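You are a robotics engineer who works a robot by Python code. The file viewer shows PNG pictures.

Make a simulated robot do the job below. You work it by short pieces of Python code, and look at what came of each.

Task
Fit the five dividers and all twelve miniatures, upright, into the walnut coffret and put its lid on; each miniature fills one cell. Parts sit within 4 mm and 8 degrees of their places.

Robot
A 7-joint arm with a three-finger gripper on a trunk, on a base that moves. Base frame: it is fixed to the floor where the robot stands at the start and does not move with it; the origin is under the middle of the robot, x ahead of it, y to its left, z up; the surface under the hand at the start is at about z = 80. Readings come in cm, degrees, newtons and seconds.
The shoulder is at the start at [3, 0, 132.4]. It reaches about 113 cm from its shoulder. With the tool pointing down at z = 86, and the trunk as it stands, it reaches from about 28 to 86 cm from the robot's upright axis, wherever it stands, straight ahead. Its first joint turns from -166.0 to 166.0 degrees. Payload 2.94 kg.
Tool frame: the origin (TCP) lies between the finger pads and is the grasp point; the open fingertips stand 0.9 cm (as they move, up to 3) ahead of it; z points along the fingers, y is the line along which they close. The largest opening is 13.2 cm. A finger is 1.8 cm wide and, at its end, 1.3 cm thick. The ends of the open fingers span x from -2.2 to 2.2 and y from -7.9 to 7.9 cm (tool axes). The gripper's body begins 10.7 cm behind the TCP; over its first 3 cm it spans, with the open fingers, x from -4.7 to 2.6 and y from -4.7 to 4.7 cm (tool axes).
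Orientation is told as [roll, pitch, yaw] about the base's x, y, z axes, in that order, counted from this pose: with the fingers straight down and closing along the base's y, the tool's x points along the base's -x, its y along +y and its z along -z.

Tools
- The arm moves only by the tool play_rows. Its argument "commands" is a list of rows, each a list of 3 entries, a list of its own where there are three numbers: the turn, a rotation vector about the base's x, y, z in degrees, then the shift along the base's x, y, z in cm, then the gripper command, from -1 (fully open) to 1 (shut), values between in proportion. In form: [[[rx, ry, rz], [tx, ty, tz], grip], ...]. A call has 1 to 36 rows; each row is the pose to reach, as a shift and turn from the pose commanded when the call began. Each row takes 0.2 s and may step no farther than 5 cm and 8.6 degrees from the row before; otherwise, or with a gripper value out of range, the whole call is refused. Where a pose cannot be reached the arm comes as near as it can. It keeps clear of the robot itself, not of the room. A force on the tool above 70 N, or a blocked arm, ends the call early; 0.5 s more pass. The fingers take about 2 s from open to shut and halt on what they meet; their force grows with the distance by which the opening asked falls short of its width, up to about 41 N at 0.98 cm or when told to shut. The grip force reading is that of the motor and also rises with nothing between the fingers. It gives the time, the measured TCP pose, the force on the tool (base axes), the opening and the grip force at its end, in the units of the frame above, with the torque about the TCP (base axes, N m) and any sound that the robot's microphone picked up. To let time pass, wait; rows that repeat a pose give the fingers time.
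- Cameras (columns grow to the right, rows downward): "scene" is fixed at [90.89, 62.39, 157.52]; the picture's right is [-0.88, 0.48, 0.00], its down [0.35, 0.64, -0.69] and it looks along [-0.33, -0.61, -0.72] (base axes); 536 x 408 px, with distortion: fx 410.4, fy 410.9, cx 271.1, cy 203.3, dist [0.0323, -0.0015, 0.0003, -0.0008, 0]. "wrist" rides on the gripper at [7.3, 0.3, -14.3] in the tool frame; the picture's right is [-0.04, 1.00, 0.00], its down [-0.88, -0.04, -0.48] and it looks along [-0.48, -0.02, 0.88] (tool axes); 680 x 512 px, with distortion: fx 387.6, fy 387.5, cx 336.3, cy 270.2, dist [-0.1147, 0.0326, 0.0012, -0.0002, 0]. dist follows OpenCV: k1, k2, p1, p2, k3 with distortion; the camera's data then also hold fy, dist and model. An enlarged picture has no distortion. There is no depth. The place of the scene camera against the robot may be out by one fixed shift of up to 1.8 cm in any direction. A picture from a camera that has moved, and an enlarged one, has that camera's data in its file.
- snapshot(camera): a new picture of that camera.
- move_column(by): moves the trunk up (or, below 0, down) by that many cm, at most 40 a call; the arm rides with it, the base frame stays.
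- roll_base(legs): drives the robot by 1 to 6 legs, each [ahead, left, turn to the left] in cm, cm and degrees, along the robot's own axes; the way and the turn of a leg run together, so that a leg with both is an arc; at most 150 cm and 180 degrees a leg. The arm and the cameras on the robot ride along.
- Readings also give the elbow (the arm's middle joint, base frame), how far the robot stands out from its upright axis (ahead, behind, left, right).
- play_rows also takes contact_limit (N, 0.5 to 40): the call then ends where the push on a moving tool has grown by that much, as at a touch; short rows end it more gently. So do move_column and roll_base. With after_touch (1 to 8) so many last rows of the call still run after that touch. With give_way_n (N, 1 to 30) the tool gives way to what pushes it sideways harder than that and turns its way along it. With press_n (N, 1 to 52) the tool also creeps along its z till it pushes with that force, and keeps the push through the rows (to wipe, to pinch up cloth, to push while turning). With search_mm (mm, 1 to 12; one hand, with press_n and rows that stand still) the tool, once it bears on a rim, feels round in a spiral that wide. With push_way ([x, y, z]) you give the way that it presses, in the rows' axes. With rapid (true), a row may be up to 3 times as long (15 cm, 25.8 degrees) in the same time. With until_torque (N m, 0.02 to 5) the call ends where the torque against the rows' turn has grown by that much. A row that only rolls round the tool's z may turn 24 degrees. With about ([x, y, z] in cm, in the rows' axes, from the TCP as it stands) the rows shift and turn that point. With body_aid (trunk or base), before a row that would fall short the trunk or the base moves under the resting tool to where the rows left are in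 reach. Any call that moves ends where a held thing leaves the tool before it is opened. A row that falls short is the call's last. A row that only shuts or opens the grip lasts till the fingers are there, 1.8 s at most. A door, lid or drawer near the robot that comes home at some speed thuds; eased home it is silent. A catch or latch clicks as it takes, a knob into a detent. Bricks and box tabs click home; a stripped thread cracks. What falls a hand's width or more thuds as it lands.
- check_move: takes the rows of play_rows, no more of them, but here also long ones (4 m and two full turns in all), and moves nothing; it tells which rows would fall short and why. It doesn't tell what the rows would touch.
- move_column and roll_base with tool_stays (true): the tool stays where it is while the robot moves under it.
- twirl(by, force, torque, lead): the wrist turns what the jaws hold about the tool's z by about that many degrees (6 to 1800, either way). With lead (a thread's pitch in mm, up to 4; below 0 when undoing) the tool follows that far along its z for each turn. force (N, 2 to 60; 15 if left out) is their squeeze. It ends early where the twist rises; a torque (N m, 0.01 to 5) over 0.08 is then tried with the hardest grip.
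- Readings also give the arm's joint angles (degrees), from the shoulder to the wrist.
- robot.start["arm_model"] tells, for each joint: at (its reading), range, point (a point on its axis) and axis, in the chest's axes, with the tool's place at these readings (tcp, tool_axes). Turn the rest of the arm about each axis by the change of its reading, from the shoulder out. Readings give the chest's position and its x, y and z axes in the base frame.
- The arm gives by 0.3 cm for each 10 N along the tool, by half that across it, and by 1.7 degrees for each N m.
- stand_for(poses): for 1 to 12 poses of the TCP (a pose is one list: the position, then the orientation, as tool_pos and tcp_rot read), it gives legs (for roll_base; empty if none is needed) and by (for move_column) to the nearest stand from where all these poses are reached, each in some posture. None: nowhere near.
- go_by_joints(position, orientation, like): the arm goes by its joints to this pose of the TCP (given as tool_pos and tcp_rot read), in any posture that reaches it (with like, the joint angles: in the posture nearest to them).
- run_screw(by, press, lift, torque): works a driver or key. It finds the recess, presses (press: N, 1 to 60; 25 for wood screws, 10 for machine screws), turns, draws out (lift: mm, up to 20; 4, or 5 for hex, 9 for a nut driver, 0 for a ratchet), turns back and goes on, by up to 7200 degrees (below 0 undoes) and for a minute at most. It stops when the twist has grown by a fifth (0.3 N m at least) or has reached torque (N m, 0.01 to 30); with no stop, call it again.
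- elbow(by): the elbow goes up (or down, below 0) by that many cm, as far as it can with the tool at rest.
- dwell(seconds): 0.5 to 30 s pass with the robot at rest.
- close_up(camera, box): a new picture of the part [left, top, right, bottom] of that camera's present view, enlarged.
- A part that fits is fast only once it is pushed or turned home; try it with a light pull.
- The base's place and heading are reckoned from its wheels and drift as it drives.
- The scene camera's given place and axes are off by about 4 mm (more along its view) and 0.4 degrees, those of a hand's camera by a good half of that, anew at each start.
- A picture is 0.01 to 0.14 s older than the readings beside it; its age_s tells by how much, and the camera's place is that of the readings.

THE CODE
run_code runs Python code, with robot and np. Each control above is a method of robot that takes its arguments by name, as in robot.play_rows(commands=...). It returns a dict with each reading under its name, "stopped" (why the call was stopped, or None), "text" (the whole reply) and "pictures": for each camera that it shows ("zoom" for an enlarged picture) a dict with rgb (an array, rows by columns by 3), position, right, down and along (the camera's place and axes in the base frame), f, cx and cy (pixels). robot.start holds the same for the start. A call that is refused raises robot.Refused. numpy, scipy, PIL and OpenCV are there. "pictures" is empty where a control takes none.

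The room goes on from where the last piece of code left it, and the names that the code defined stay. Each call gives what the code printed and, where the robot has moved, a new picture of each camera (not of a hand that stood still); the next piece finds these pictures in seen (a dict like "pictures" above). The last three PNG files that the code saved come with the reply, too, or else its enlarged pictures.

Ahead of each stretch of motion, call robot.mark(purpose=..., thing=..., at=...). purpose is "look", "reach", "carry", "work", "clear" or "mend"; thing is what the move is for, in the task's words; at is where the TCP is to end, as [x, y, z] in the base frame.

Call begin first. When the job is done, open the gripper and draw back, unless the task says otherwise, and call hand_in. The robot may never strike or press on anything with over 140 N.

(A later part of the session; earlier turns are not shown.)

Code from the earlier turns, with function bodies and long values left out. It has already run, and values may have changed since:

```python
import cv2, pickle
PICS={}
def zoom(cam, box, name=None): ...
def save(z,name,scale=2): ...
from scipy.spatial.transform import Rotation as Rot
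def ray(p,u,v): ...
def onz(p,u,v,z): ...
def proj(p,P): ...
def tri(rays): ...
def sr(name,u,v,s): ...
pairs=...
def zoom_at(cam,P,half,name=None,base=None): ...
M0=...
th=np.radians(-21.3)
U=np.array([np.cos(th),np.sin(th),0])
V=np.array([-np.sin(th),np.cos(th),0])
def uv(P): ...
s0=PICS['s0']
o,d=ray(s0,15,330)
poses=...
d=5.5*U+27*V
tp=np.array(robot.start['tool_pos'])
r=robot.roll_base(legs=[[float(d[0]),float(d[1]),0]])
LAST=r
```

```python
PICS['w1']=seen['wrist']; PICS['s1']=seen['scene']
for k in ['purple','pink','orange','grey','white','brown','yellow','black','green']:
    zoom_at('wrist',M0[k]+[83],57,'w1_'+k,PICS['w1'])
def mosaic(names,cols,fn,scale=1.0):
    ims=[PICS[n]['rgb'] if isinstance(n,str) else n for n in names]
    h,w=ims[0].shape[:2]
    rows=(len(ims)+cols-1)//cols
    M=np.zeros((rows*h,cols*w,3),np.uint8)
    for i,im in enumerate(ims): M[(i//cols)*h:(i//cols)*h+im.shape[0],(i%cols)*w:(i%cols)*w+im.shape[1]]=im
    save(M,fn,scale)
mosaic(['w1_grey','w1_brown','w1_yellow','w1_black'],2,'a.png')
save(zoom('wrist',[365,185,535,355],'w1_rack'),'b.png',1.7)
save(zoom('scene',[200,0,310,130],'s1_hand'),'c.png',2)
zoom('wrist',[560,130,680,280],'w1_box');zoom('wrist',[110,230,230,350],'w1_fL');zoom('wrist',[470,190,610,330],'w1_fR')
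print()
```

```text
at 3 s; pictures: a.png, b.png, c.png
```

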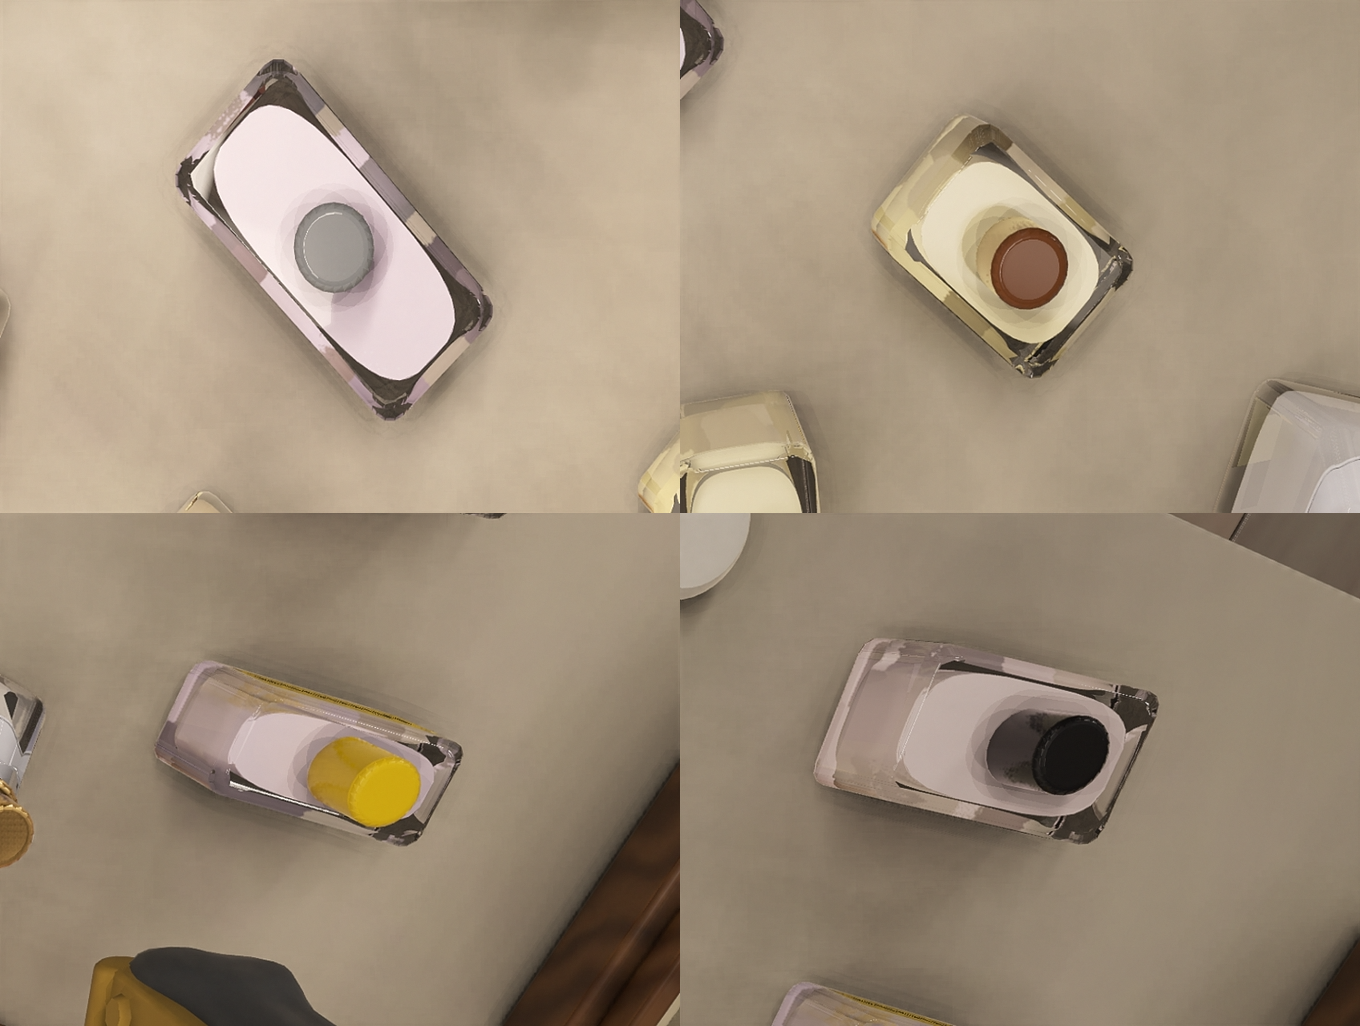

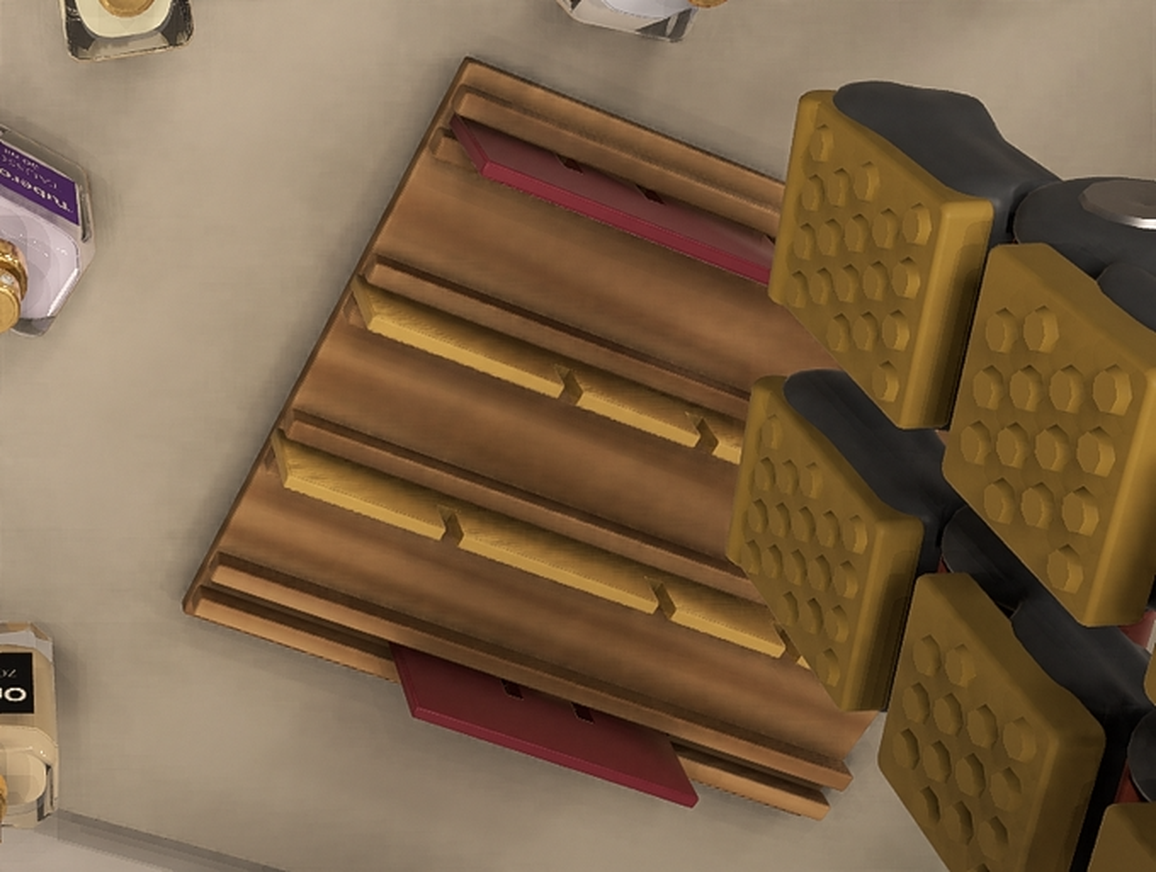

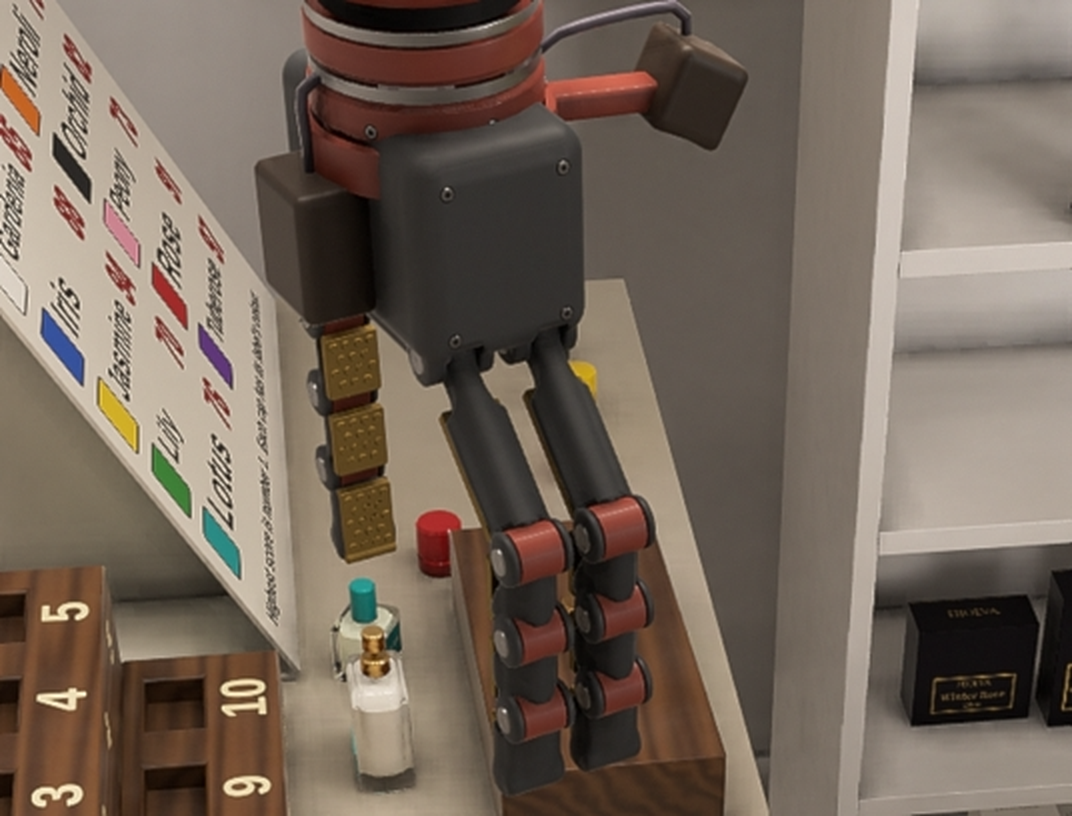

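```python
R0=np.diag([-1.,1,-1])
def Rof(rpy): return Rot.from_euler('xyz',rpy,degrees=True).as_matrix()@R0
def rpy_of(R): return Rot.from_matrix(R@R0).as_euler('xyz',degrees=True)
def gcmd(w): return float(np.clip(1-2*w/13.2,-1,1))
pairs={'Y1end':(('b',389,88),('w1_rack',290,478)),'Y2end':(('b',544,76),('w1_rack',375,322)),'R3endA':(('b',213,238),('w1_rack',413,714)),'R3endB':(('b',189,500),('w1_rack',695,803)),
'R1endA':(('b',697,55),('w1_rack',484,171)),'rackc1':(('b',748,118),('w1_rack',467,58)),'rackc2':(('b',201,156),('w1_rack',184,606))}
for k,(a,b) in pairs.items():
    P,e=tri([sr(*a,2),sr(*b,1.7)]); print(k,P,uv(P),np.round(e,2))
for k,(a,b) in {'grey':(('e',576,512),('w1_grey',334,249)),'brown':(('d',496,116),('w1_brown',1030-680,269)),'yellow':(('d',592,581),('w1_yellow',385,791-512)),'black':(('d',822,487),('w1_black',1072-680,756-512))}.items():
    P,e=tri([sr(*a,2),sr(*b,1)]); print(k,P,uv(P),np.round(e,2))
for k,(a,b) in {'grey':(('h',375,456),('w1_grey',334,249)),'brown':(('h',648,620),('w1_brown',1030-680,269)),'yellow':(('h',1134,786),('w1_yellow',385,791-512))}.items():
    P,e=tri([sr(*a,1.7),sr(*b,1)]); print('ww',k,P,uv(P),np.round(e,2))
for n,u,v,z in [('b',389,88,83.3),('b',359,698,83.3),('b',544,76,83.3),('b',544,680,83.3)]:
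    o,d=sr(n,u,v,2); print(n,u,v,o+d*(z-o[2])/d[2])
print(LAST['tool_pos'],LAST['tcp_rot'],PICS['w1']['position'],PICS['w1']['right'],PICS['w1']['down'],PICS['w1']['along'])
np.set_printoptions(precision=4)
for nm,rr in (('w0',robot.start),('w1',LAST)):
    p=PICS[nm]; R=Rof(rr['tcp_rot'])
    print(R.T@(p['position']-rr['tool_pos']),R.T@p['right'],R.T@p['down'],R.T@p['along'])
np.set_printoptions(precision=2)
```

```text
Y1end [77.8   2.57 82.91] [71.55 30.66 82.91] [0.32 0.32]
Y2end [73.44  4.49 83.04] [66.79 30.86 83.04] [0.29 0.29]
R3endA [84.58  5.98 83.79] [76.63 36.3  83.79] [0.23 0.23]
R3endB [88.03 13.93 83.68] [76.96 44.96 83.68] [0.24 0.24]
R1endA [69.24  6.62 83.96] [62.11 31.32 83.96] [0.21 0.21]
rackc1 [67.8   6.91 80.26] [60.65 31.07 80.26] [0.25 0.25]
rackc2 [83.47  0.12 80.12] [77.72 30.44 80.12] [0.38 0.38]
grey [53.84 -4.7  85.26] [51.87 15.18 85.26] [0.22 0.22]
brown [58.66  3.3  85.13] [53.45 24.38 85.13] [0.21 0.21]
yellow [64.11 18.21 85.03] [53.11 40.26 85.03] [0.15 0.15]
black [57.57 18.49 85.08] [46.92 38.14 85.08] [0.11 0.11]
ww grey [53.62 -4.57 85.63] [51.62 15.22 85.63] [0.03 0.03]
ww brown [58.37  3.36 85.55] [53.16 24.33 85.55] [0.06 0.06]
ww yellow [63.92 18.12 85.3 ] [52.98 40.1  85.3 ] [0.03 0.03]
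b 389 88 [78.08  2.62 83.3 ]
b 359 698 [86.2  21.27 83.3 ]
b 544 76 [73.71  4.47 83.3 ]
b 544 680 [81.75 23.12 83.3 ]
[60.53, -3.93, 110.72] [0.1, 0.1, 0.1] [ 53.26  -3.78 125.14] [0.04 1.   0.  ] [ 0.88 -0.04  0.48] [ 0.47 -0.02 -0.88]
[  7.2152   0.2351 -14.407 ] [-0.0418  0.9992  0.0021] [-0.8787 -0.0357 -0.4761] [-0.4756 -0.0218  0.8793]
[  7.2949   0.1878 -14.407 ] [-0.0429  0.999  -0.0007] [-0.8782 -0.0381 -0.4768] [-0.4764 -0.0199  0.879 ]
at 3 s; pictures: none, as the robot has not moved
```

```python
from scipy.spatial.transform import Slerp
STATE={'grip':-1.0}
LOG=[]
def cur():
    return np.array(LAST['tool_pos'],float), Rof(LAST['tcp_rot'])
def dense_path(pts,blend=4.0,n=400):
    pts=[np.array(p,float) for p in pts]
    out=[pts[0]]
    for i in range(1,len(pts)-1):
        a,b,c=pts[i-1],pts[i],pts[i+1]
        la=np.linalg.norm(b-a); lc=np.linalg.norm(c-b)
        if la<1e-6 or lc<1e-6: out.append(b); continue
        bl=blend[i-1] if isinstance(blend,(list,tuple)) else blend
        ra=min(bl,la*(0.5 if i>1 else 0.9)); rc=min(bl,lc*(0.5 if i<len(pts)-2 else 0.9))
        p0=b+(a-b)/la*ra; p2=b+(c-b)/lc*rc
        for t in np.linspace(0,1,15): out.append((1-t)**2*p0+2*t*(1-t)*b+t*t*p2)
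    out.append(pts[-1]); out=np.array(out)
    s=np.r_[0,np.cumsum(np.linalg.norm(np.diff(out,axis=0),axis=1)+1e-9)]
    ss=np.linspace(0,s[-1],n)
    return np.c_[[np.interp(ss,s,out[:,k]) for k in range(3)]].T, ss
def plan(pts,Rt=None,grip=None,blend=4.0,vmax=4.2,wmax=8.0,rot_span=(0,1),grip_span=(0,1),turn=None,hold=0,start=None,nmin=1):
    """rows for a flowing path. turn: yaw change in degrees (sets the way round)"""
    p0,Rs=cur() if start is None else start
    P,ss=dense_path([p0]+list(pts),blend)
    f=np.linspace(0,1,len(P))
    if Rt is None: Rt=Rs
    if turn is None:
        turn=0.0
    Rres=Rot.from_matrix(Rot.from_euler('z',-turn,degrees=True).as_matrix()@Rt@Rs.T).as_rotvec()
    a=np.clip((f-rot_span[0])/(rot_span[1]-rot_span[0]),0,1)
    ang=np.hypot(turn,np.degrees(np.linalg.norm(Rres))) if abs(turn)>0 else np.degrees(np.linalg.norm(Rres))
    if abs(turn)>0: ang=np.hypot(abs(turn)+abs(np.degrees(Rres[2])),np.degrees(np.linalg.norm(Rres[:2])))
    dc=np.maximum(np.diff(ss)/vmax,np.diff(a)*ang/wmax)+1e-9
    c=np.r_[0,np.cumsum(dc)]; T=c[-1]
    if T<=1.0 and nmin<=1: w=np.array([1.0])
    else:
        N=2
        while True:
            w=np.array([min(1,(i+1)/2.2,(N-i)/2.6) for i in range(N)])
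            if w.sum()>=T and N>=nmin: break
            N+=1
    cc=np.cumsum(w)/w.sum()*T
    g0=STATE['grip']; g1=g0 if grip is None else grip
    rows=[]
    for x in cc:
        fi=np.interp(x,c,f); p=np.array([np.interp(fi,f,P[:,k]) for k in range(3)]); ai=np.interp(fi,f,a)
        Rr=Rot.from_euler('z',turn*ai,degrees=True)*Rot.from_rotvec(Rres*ai)
        gi=g0+(g1-g0)*np.clip((fi-grip_span[0])/max(1e-6,grip_span[1]-grip_span[0]),0,1)
        rows.append([[float(v) for v in np.degrees(Rr.as_rotvec())],[float(v) for v in p-p0],float(gi)])
    for _ in range(hold): rows.append(rows[-1])
    return rows
def play(rows,quiet=False,**kw):
    global LAST
    r=robot.play_rows(commands=rows,**kw)
    LAST=r; STATE['grip']=rows[-1][2]; LOG.append({k:v for k,v in r.items() if k!='pictures'})
    if not quiet: print('t',r['time_s'],'pos',r['tool_pos'],'rot',r['tcp_rot'],'F',r['ft_force'],'T',r['torque'],'gap',r['finger_gap'],'gf',r['grasp_force'],'j',r['joint angles'],'STOP' if r['stopped'] else '',r['stopped'] or '')
    extra=[l for l in r['text'].split('\n') if not any(l.startswith(k) for k in ('time_s','tool_pos','tcp_rot','ft_force','torque','finger_gap','grasp_force','joint angles','elbow','trunk travel','robot x','stands out','chest'))]
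    if extra: print('   ',extra)
    return r
def dirv(h): return np.array([np.cos(np.radians(h)),np.sin(np.radians(h)),0.])
tgt=np.array([77.8,2.57,97.0])+8.6*dirv(66.5)
rows=plan([tgt],Rof([0,0,66.5]),grip=gcmd(2.4),grip_span=(0,0.6))
print(len(rows)); print(robot.check_move(commands=rows)['text'])
robot.mark(purpose='reach',thing='long divider',at=list(tgt))
r=play(rows); print(tgt)
```

```text
10
every row is in reach
t 5.8 pos [81.31, 10.49, 96.99] rot [-0.2, -0.1, 66.5] F [1.1, 0.6, 0.6] T [0.01, 0.01, 0.01] gap 2.41 gf 0.1 j [11.4, 39.1, 27.7, 76.5, 0.0, 36.3, -77.8]  
    ["joints allow a turn about the tool's z of: [250.0, -90.0]"]
[81.23 10.46 97.  ]
at 6 s; pictures: scene, wrist
```

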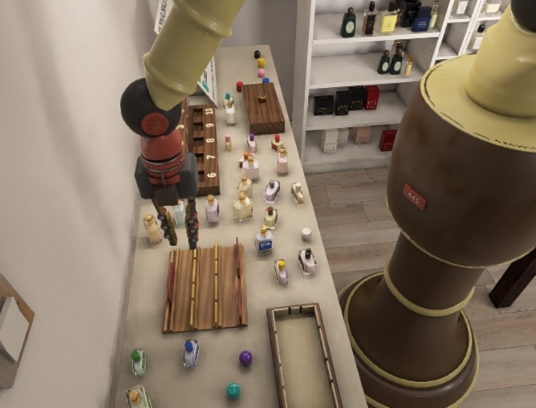

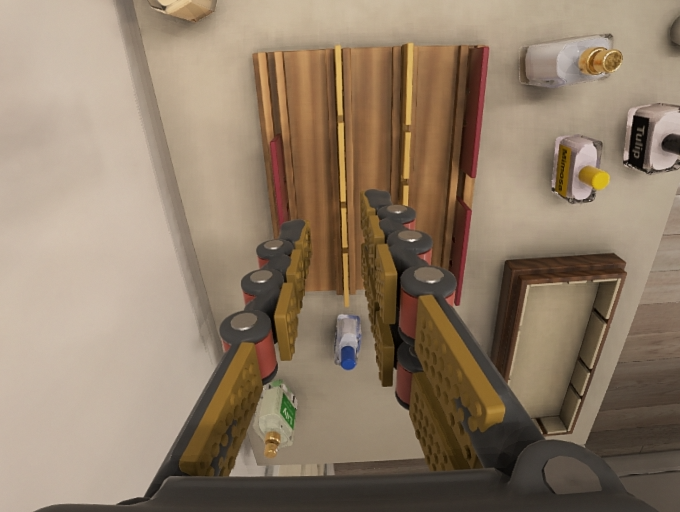

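```python
PICS['w2']=seen['wrist']; PICS['s2']=seen['scene']; RD={'w0':robot.start,'w2':LAST}
save(zoom('wrist',[490,245,635,345],'w2_boxA'),'a.png',1.7)
save(zoom('wrist',[480,345,615,445],'w2_boxB'),'b.png',1.7)
save(zoom('wrist',[270,175,430,295],'w2_fing'),'c.png',1.7)
zoom('wrist',[310,30,430,140],'w2_rackA');zoom('wrist',[300,230,410,380],'w2_rackB');zoom('wrist',[420,30,540,190],'w2_R1');zoom('wrist',[400,180,530,320],'w2_R2');zoom('wrist',[220,110,340,240],'w2_R3')
for k in ['yellow','black','blue']:
    zoom_at('wrist',M0[k]+[83],57,'w2_'+k,PICS['w2'])
zoom('scene',[130,165,230,260],'s2_fing');print()
```

```text
at 6 s; pictures: a.png, b.png, c.png
```

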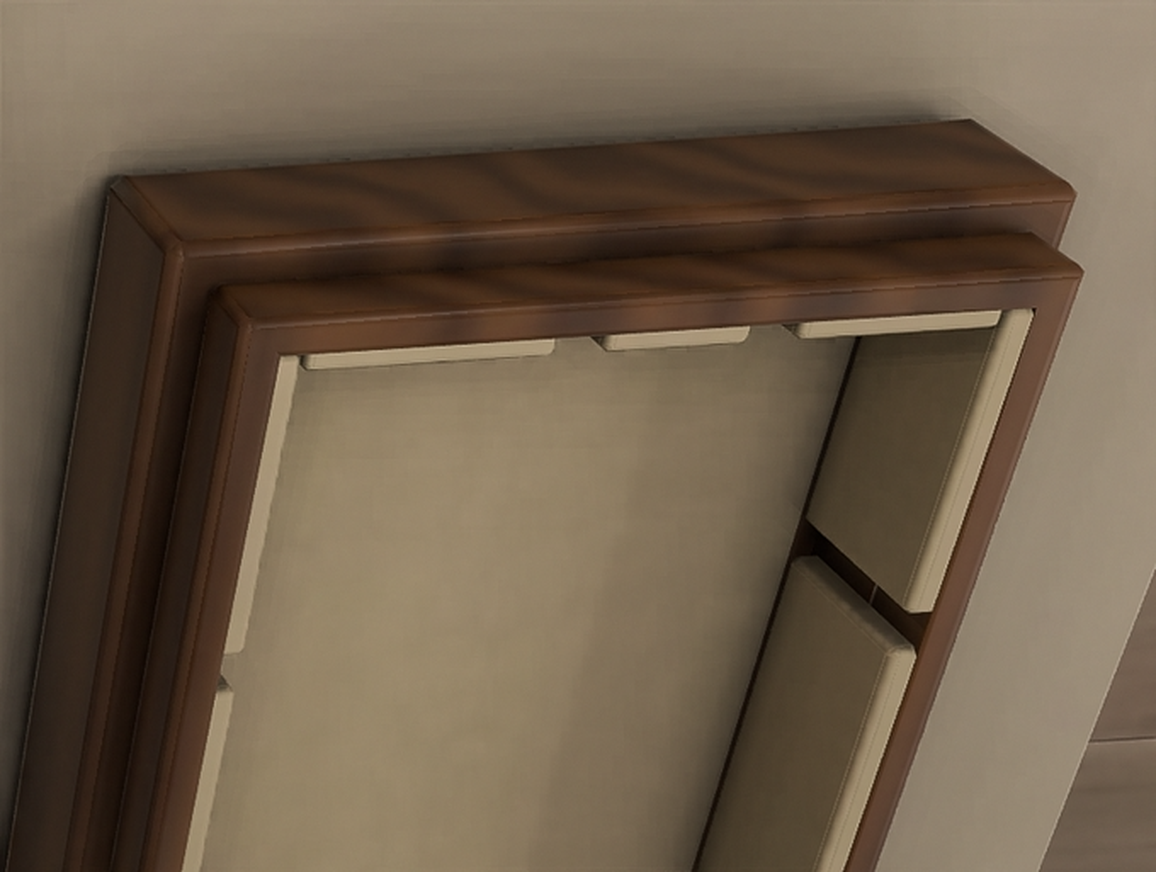

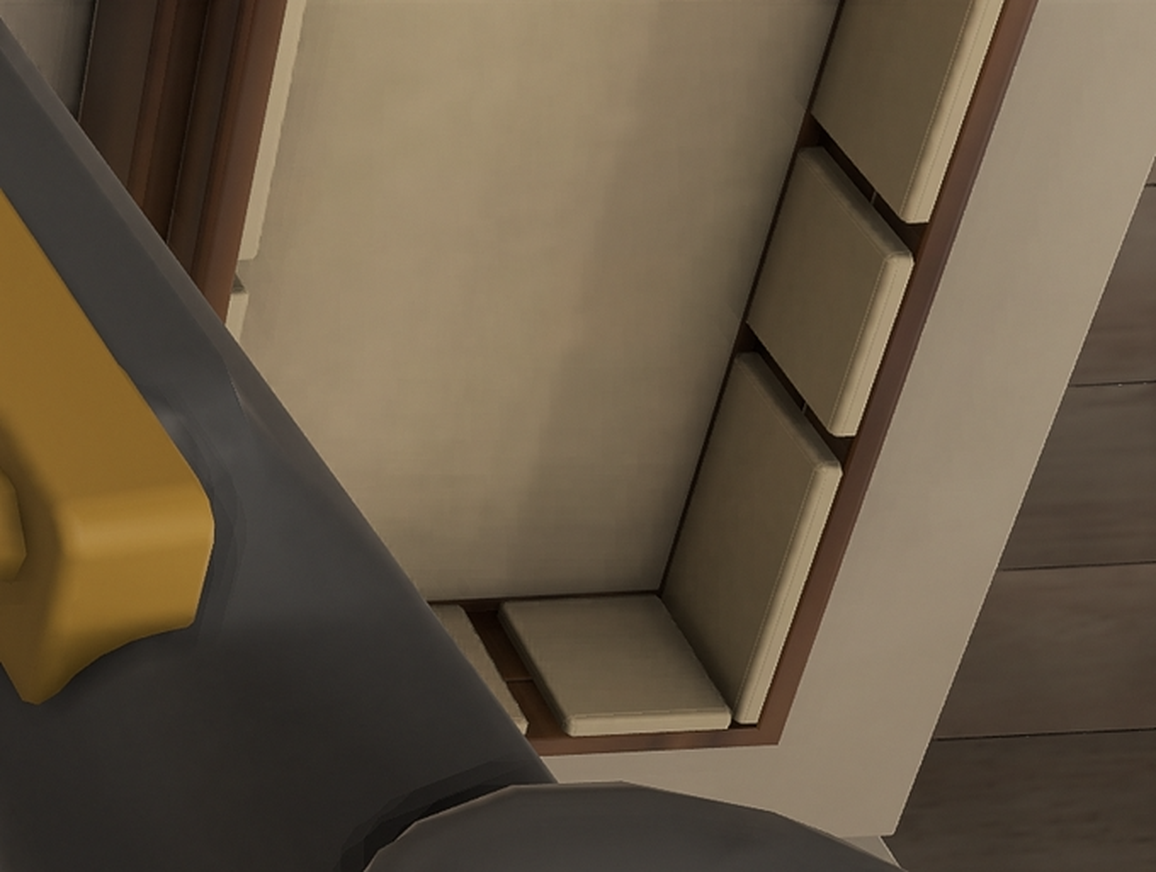

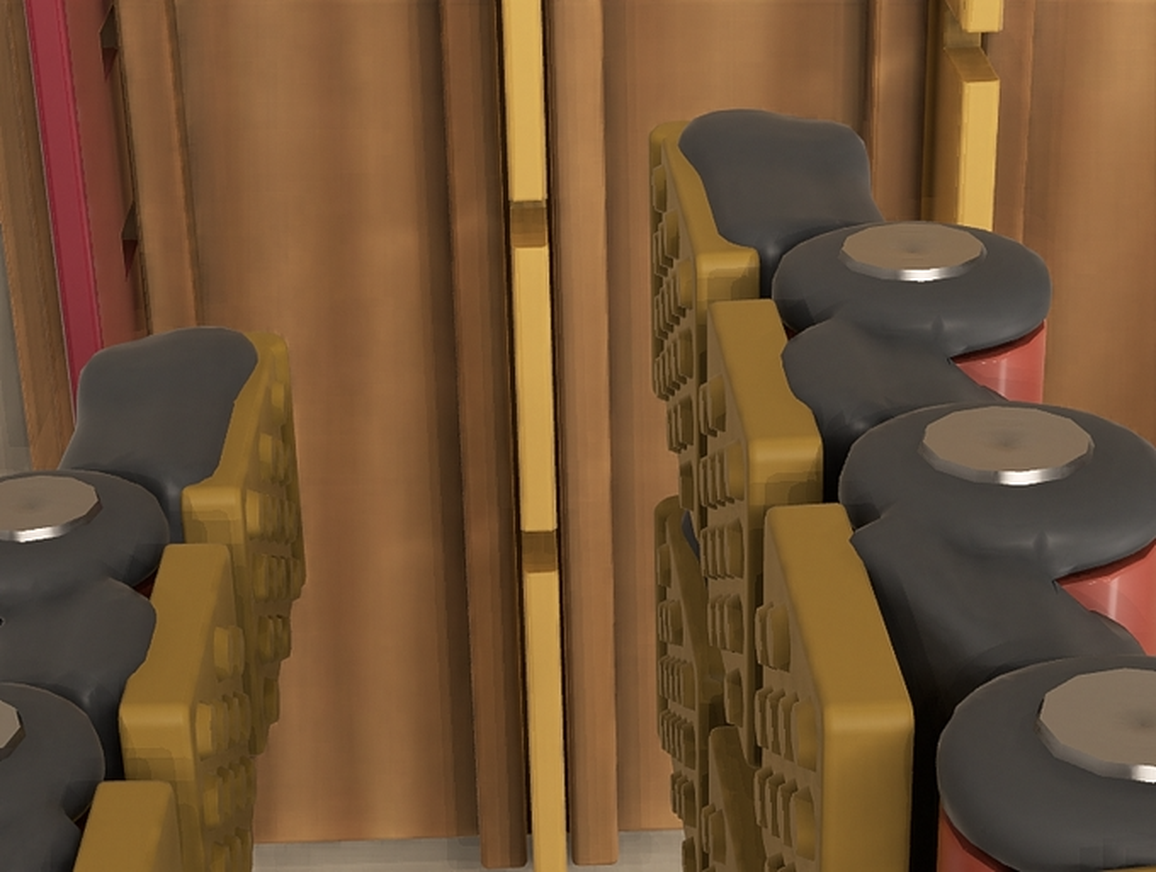

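```python
def toolray(o,d,rd):
    R=Rof(rd['tcp_rot']); return R.T@(o-np.array(rd['tool_pos'])), R.T@d
for nm,(u,v,x) in {'R+2.2':(652,126,2.2),'R+.4':(654,392,0.4),'R-.4':(656,498,-0.4),'L+.9':(288,336,0.9),'L-.9':(306,590,-0.9),'Lback':(80,365,0.9),'Rback':(865,140,2.2),'Rpadtop':(700,262,2.2),'Rknuck':(1050,285,2.2),'Rknuck2':(775,285,2.2)}.items():
    o,d=toolray(*sr('w2_fing',u,v,1.7),RD['w2']); print(nm,o+d*(x-o[0])/d[0])
RD['w1']={'tool_pos':[60.53,-3.93,110.72],'tcp_rot':[0.1,0.1,0.1]}
for nm,(u,v,x) in {'R+2.2':(800,92,2.2),'R+.4':(770,297,0.4),'R-.4':(752,378,-0.4),'R-2.2':(727,560,-2.2)}.items():
    o,d=toolray(*sr('w1_rack',u,v,1.7),RD['w1']); print('open',nm,o+d*(x-o[0])/d[0], o+d*(6.6-o[1])/d[1])
pairs={'rimFarL':(('a',253,128),('w2_boxA',246,326)),'rimNear':(('a',586,91),('w2_boxA',1082,272)),'stepFar':(('a',232,133),('w2_boxA',178,250)),'stepNear':(('a',597,93),('w2_boxA',1075,196)),
 'lin1':(('a',382,131),('w2_boxA',554,353)),'lin2':(('a',460,122),('w2_boxA',748,341)),'lin3':(('a',605,249),('w2_boxA',932,611)),'lin4':(('a',654,470),('w2_boxB',927,222)),'lin5':(('a',688,620),('w2_boxB',852,436))}
for k,(a,b) in pairs.items():
    P,e=tri([sr(*a,2),sr(*b,1.7)]); print(k,P,uv(P),np.round(e,2))
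mosaic(['w2_rackA','w2_rackB','w2_R1','w2_R2'],2,'a.png')
save(PICS['s2_fing'],'b.png',2)
save(PICS['w1_box'],'c.png',1.7)
```

```text
R+2.2 [2.2  1.28 2.72]
R+.4 [0.4  1.27 2.69]
R-.4 [-0.4   1.28  2.76]
L+.9 [ 0.9  -1.12  2.69]
L-.9 [-0.9  -1.13  2.56]
Lback [ 0.9  -2.45  2.31]
Rback [2.2  2.57 2.24]
Rpadtop [2.2  1.41 0.14]
Rknuck [ 2.2   3.23 -0.44]
Rknuck2 [ 2.2   1.78 -0.27]
open R+2.2 [2.2  6.34 0.24] [1.98 6.6  0.86]
open R+.4 [0.4  6.38 0.29] [0.16 6.6  0.8 ]
open R-.4 [-0.4   6.38  0.37] [-0.68  6.6   0.9 ]
open R-2.2 [-2.2   6.38  0.29] [-2.53  6.6   0.8 ]
rimFarL [70.92 25.46 83.08] [56.82 49.48 83.08] [0.21 0.21]
rimNear [61.9  29.01 83.07] [47.13 49.51 83.07] [0.16 0.16]
stepFar [71.21 24.81 82.07] [57.33 48.98 82.07] [0.27 0.27]
stepNear [61.28 28.77 82.06] [46.64 49.07 82.06] [0.15 0.15]
lin1 [67.74 27.35 83.18] [53.18 50.09 83.18] [0.21 0.21]
lin2 [65.64 28.17 83.19] [50.92 50.09 83.19] [0.2 0.2]
lin3 [64.08 33.41 83.02] [47.56 54.4  83.02] [0.2 0.2]
lin4 [66.38 39.29 82.96] [47.57 60.72 82.96] [0.2 0.2]
lin5 [67.8  42.94 82.9 ] [47.57 64.64 82.9 ] [0.19 0.19]
at 6 s; pictures: a.png, b.png, c.png
```

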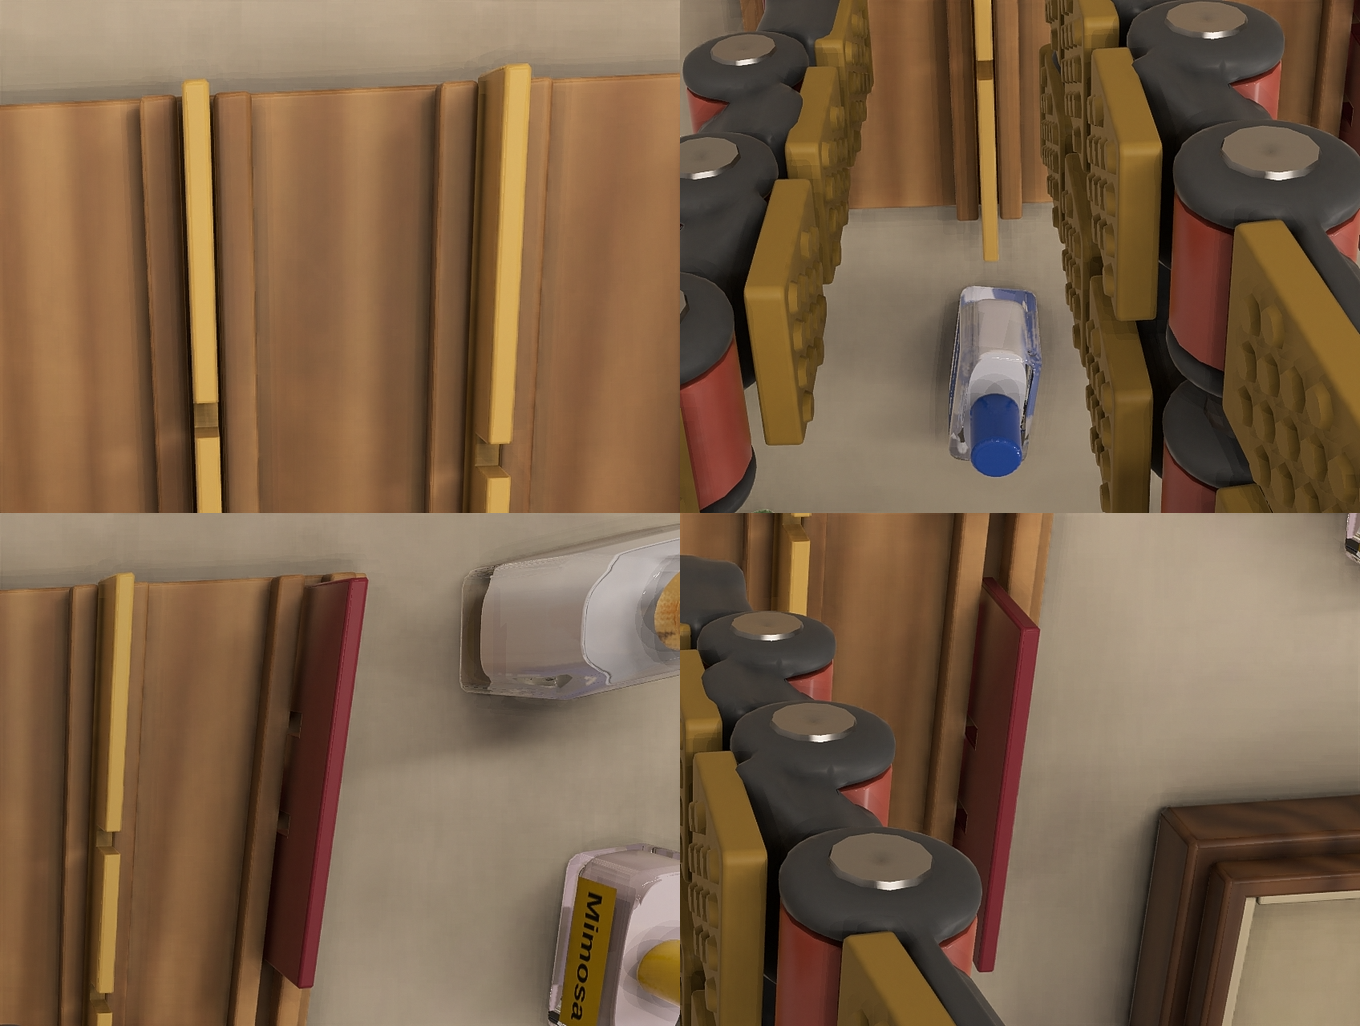

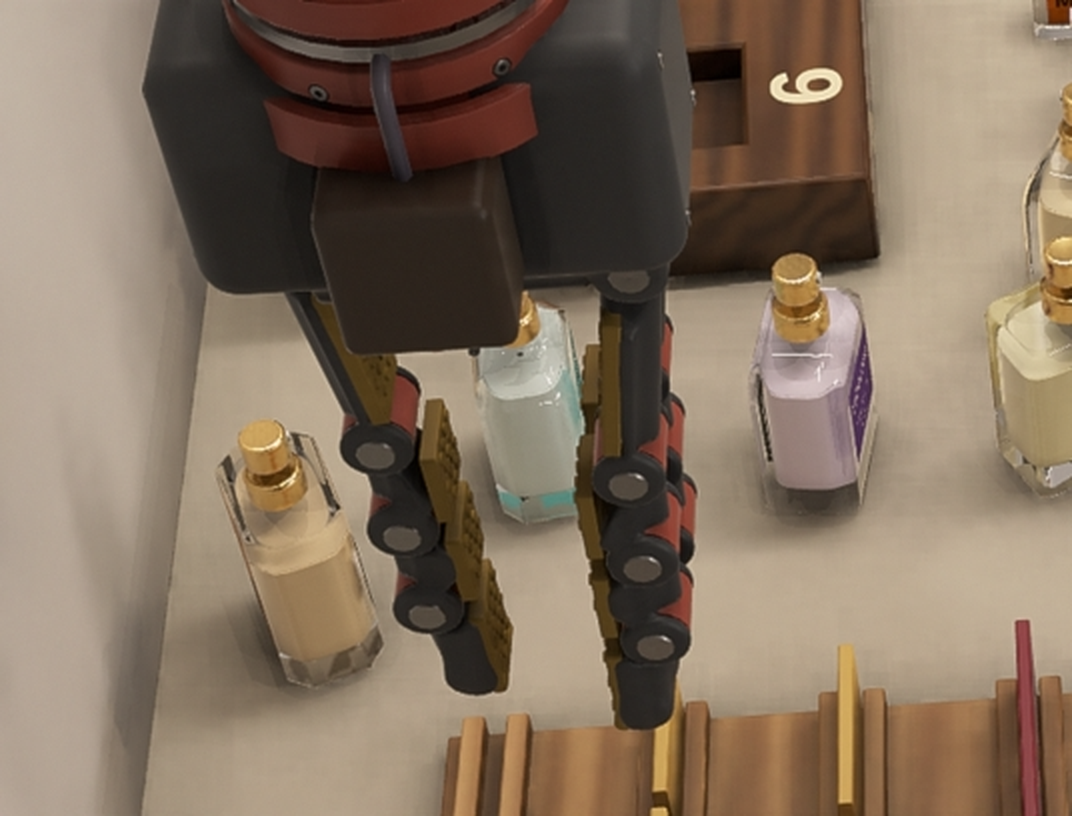

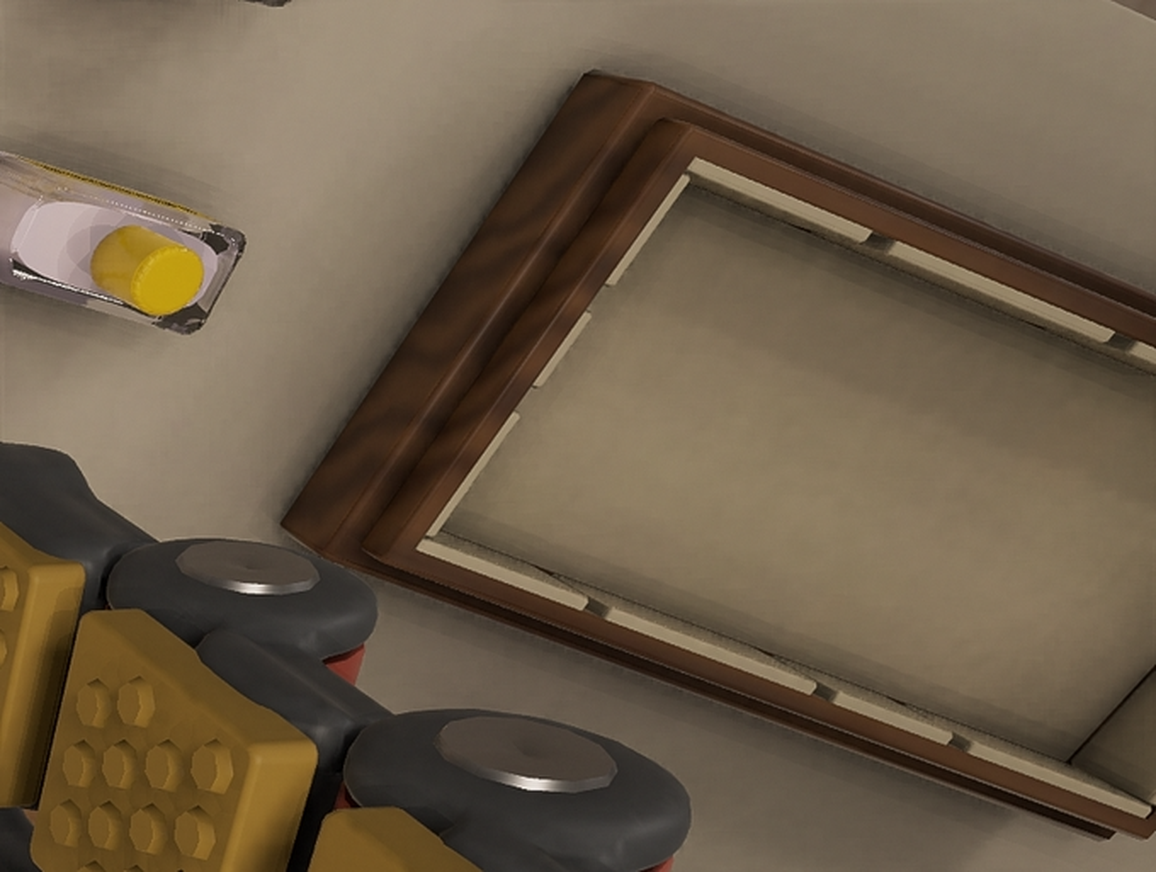

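```python
mosaic(['w2_yellow','w2_black','w2_blue','w2_R3'],2,'a.png')
def crops(items,fn,half=30,s=5,cols=5):
    ims=[]
    for n,u,v in items:
        im=PICS[n]['rgb']
        M=np.array([[s,0,-(u-half)*s],[0,s,-(v-half)*s]],float)
        c=cv2.warpAffine(im,M,(2*half*s,2*half*s),flags=cv2.INTER_CUBIC)
        c=np.ascontiguousarray(c)
        m=half*s
        for a,b in (((m-14,m),(m-4,m)),((m+4,m),(m+14,m)),((m,m-14),(m,m-4)),((m,m+4),(m,m+14))): cv2.line(c,a,b,(0,255,0),1)
        cv2.putText(c,f'{n} {u:.0f},{v:.0f}',(3,12),cv2.FONT_HERSHEY_SIMPLEX,0.42,(0,255,255),1)
        c[-1]=0;c[:,-1]=0
        ims.append(c)
    mosaic(ims,cols,fn)
def S(n,u,v,s): return (n,(u+.5)/s-.5,(v+.5)/s-.5)
OBS={
'C1':[S('w1_box',694,156,1.7),S('w2_boxA',1033,309,1.7),S('a',573,106,2)],
'C2':[S('w1_box',416,548,1.7),S('w2_boxA',280,355,1.7),S('a',268,140,2)],
'Ln1':[S('w1_box',872,233,1.7),S('w2_boxA',932,611,1.7),S('a',605,249,2)],
'Ln2':[S('w1_box',1115,334,1.7),S('w2_boxB',927,222,1.7),S('a',654,470,2)],
'Y1e':[S('w1_rack',287,478,1.7),('w2_rackA',196,80),S('b',389,87,2)],
'Y2e':[S('w1_rack',372,322,1.7),('w2_rackA',518,65),S('b',544,75,2)],
'R1e':[S('w1_rack',484,170,1.7),('w2_R1',358,66),S('b',697,54,2)],
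}
crops([o for k in OBS for o in OBS[k]],'b.png',half=20,s=5,cols=6)
```

```text
at 6 s; pictures: a.png, b.png
```

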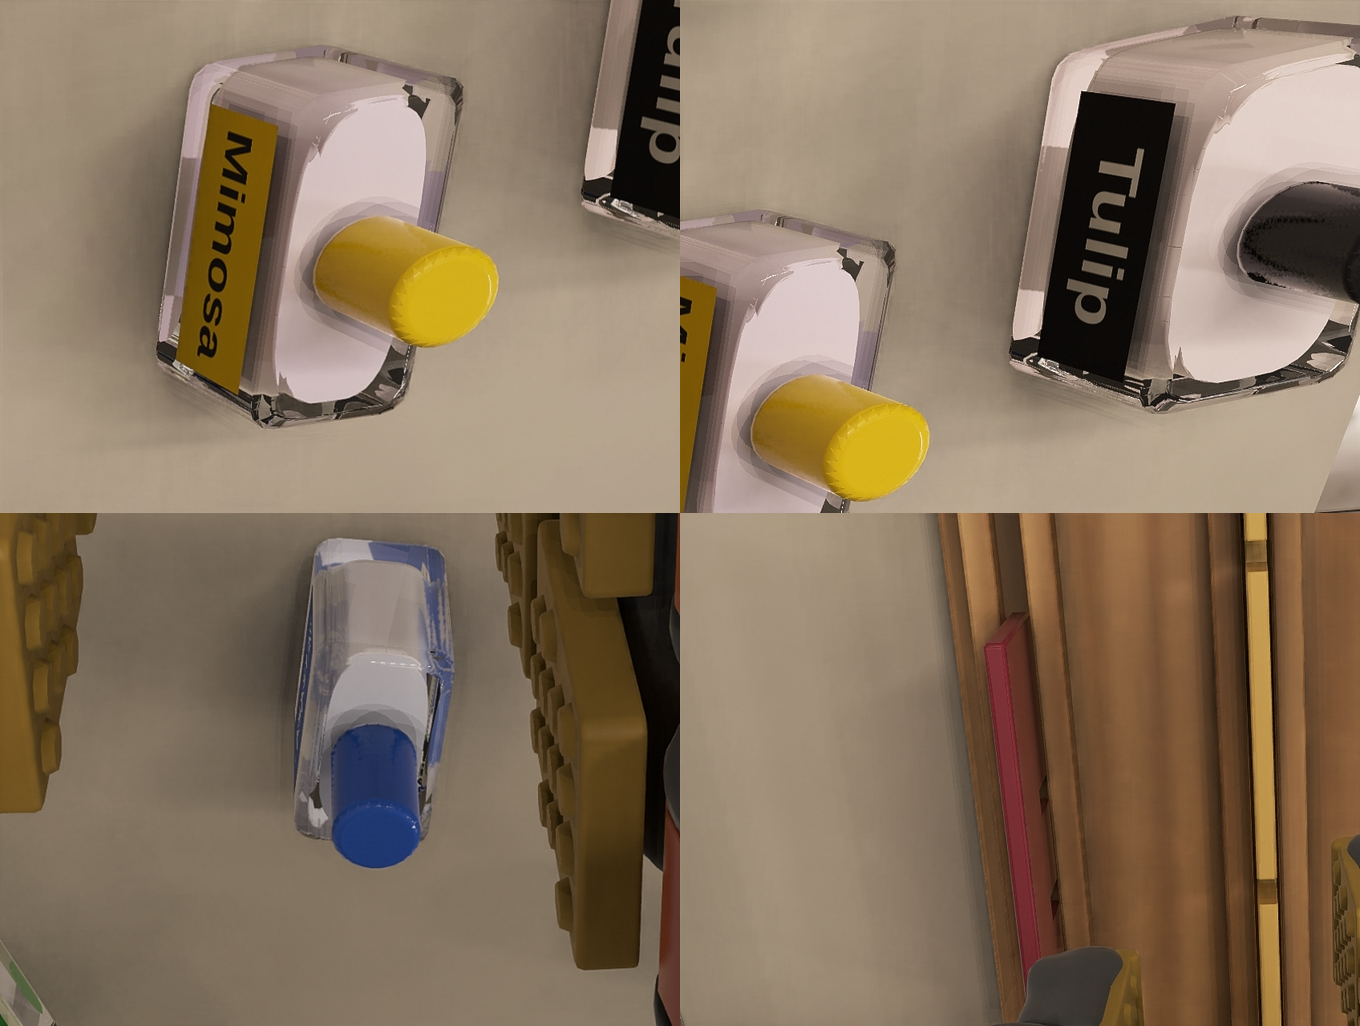

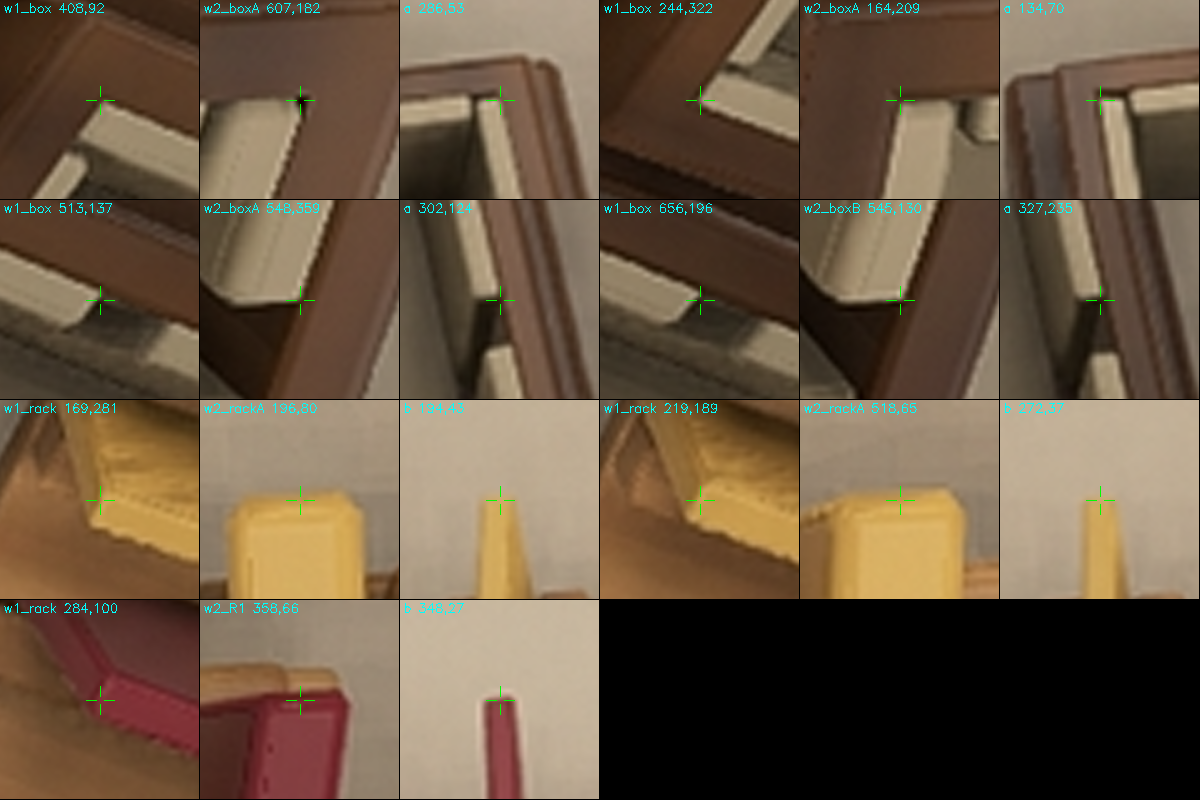

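```python
OBS.update({
'Y1e':[('w1_rack',169,283),('w2_rackA',195.5,80),S('b',389,87,2)],
'Y2e':[('w1_rack',219,190.5),('w2_rackA',518,65),S('b',544,75,2)],
'R1e':[('w1_rack',284,99),('w2_R1',358,66),S('b',697,54,2)],
'yellow':[('w1_yellow',385,791-512),('w2_yellow',445,296),S('d',592,581,2),S('h',1134,786,1.7)],
'blue':[('w2_blue',376,836-512),S('c',524,383,2)],
'black':[('w1_black',1072-680,756-512),S('d',822,487,2)],
'grey':[('w1_grey',334,249),S('e',576,512,2),S('h',375,456,1.7)],
'brown':[('w1_brown',350,269),S('d',496,116,2),S('h',648,620,1.7)],
'R3a':[S('w1_rack',414,712,1.7),('w2_R3',996-680,645-512),S('b',213,238,2)],
'Y1f':[('w2_rackB',991-680,261),S('b',359,698,2)],
'Ln3':[S('w2_boxB',852,436,1.7),S('a',688,620,2)],
})
for k in ['red','purple','pink','orange','teal','white']: OBS[k]=[]
OBS['red']=[S('e',625,97,2),S('g',463,194,1.7)]
OBS['purple']=[S('e',391,86,2),S('g',272,491,1.7)]
OBS['pink']=[S('e',171,93,2),S('g',146,745,1.7)]
OBS['orange']=[S('e',340,256,2),S('g',552,689,1.7)]
OBS['white']=[S('e',814,540,2),S('h',607,232,1.7)]
OBS['teal']=[S('f',286,393,2),S('i',429,597,1.7)]
OBS['knob']=[S('f',599,418,2),S('i',651,302,1.7)]
OBS['green']=[S('c',167,445,2)]
mosaic(['w1_purple','w1_pink','w1_orange','w1_white','w1_green','w0_teal'],2,'a.png',0.9)
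```

```text
at 6 s; pictures: a.png
```

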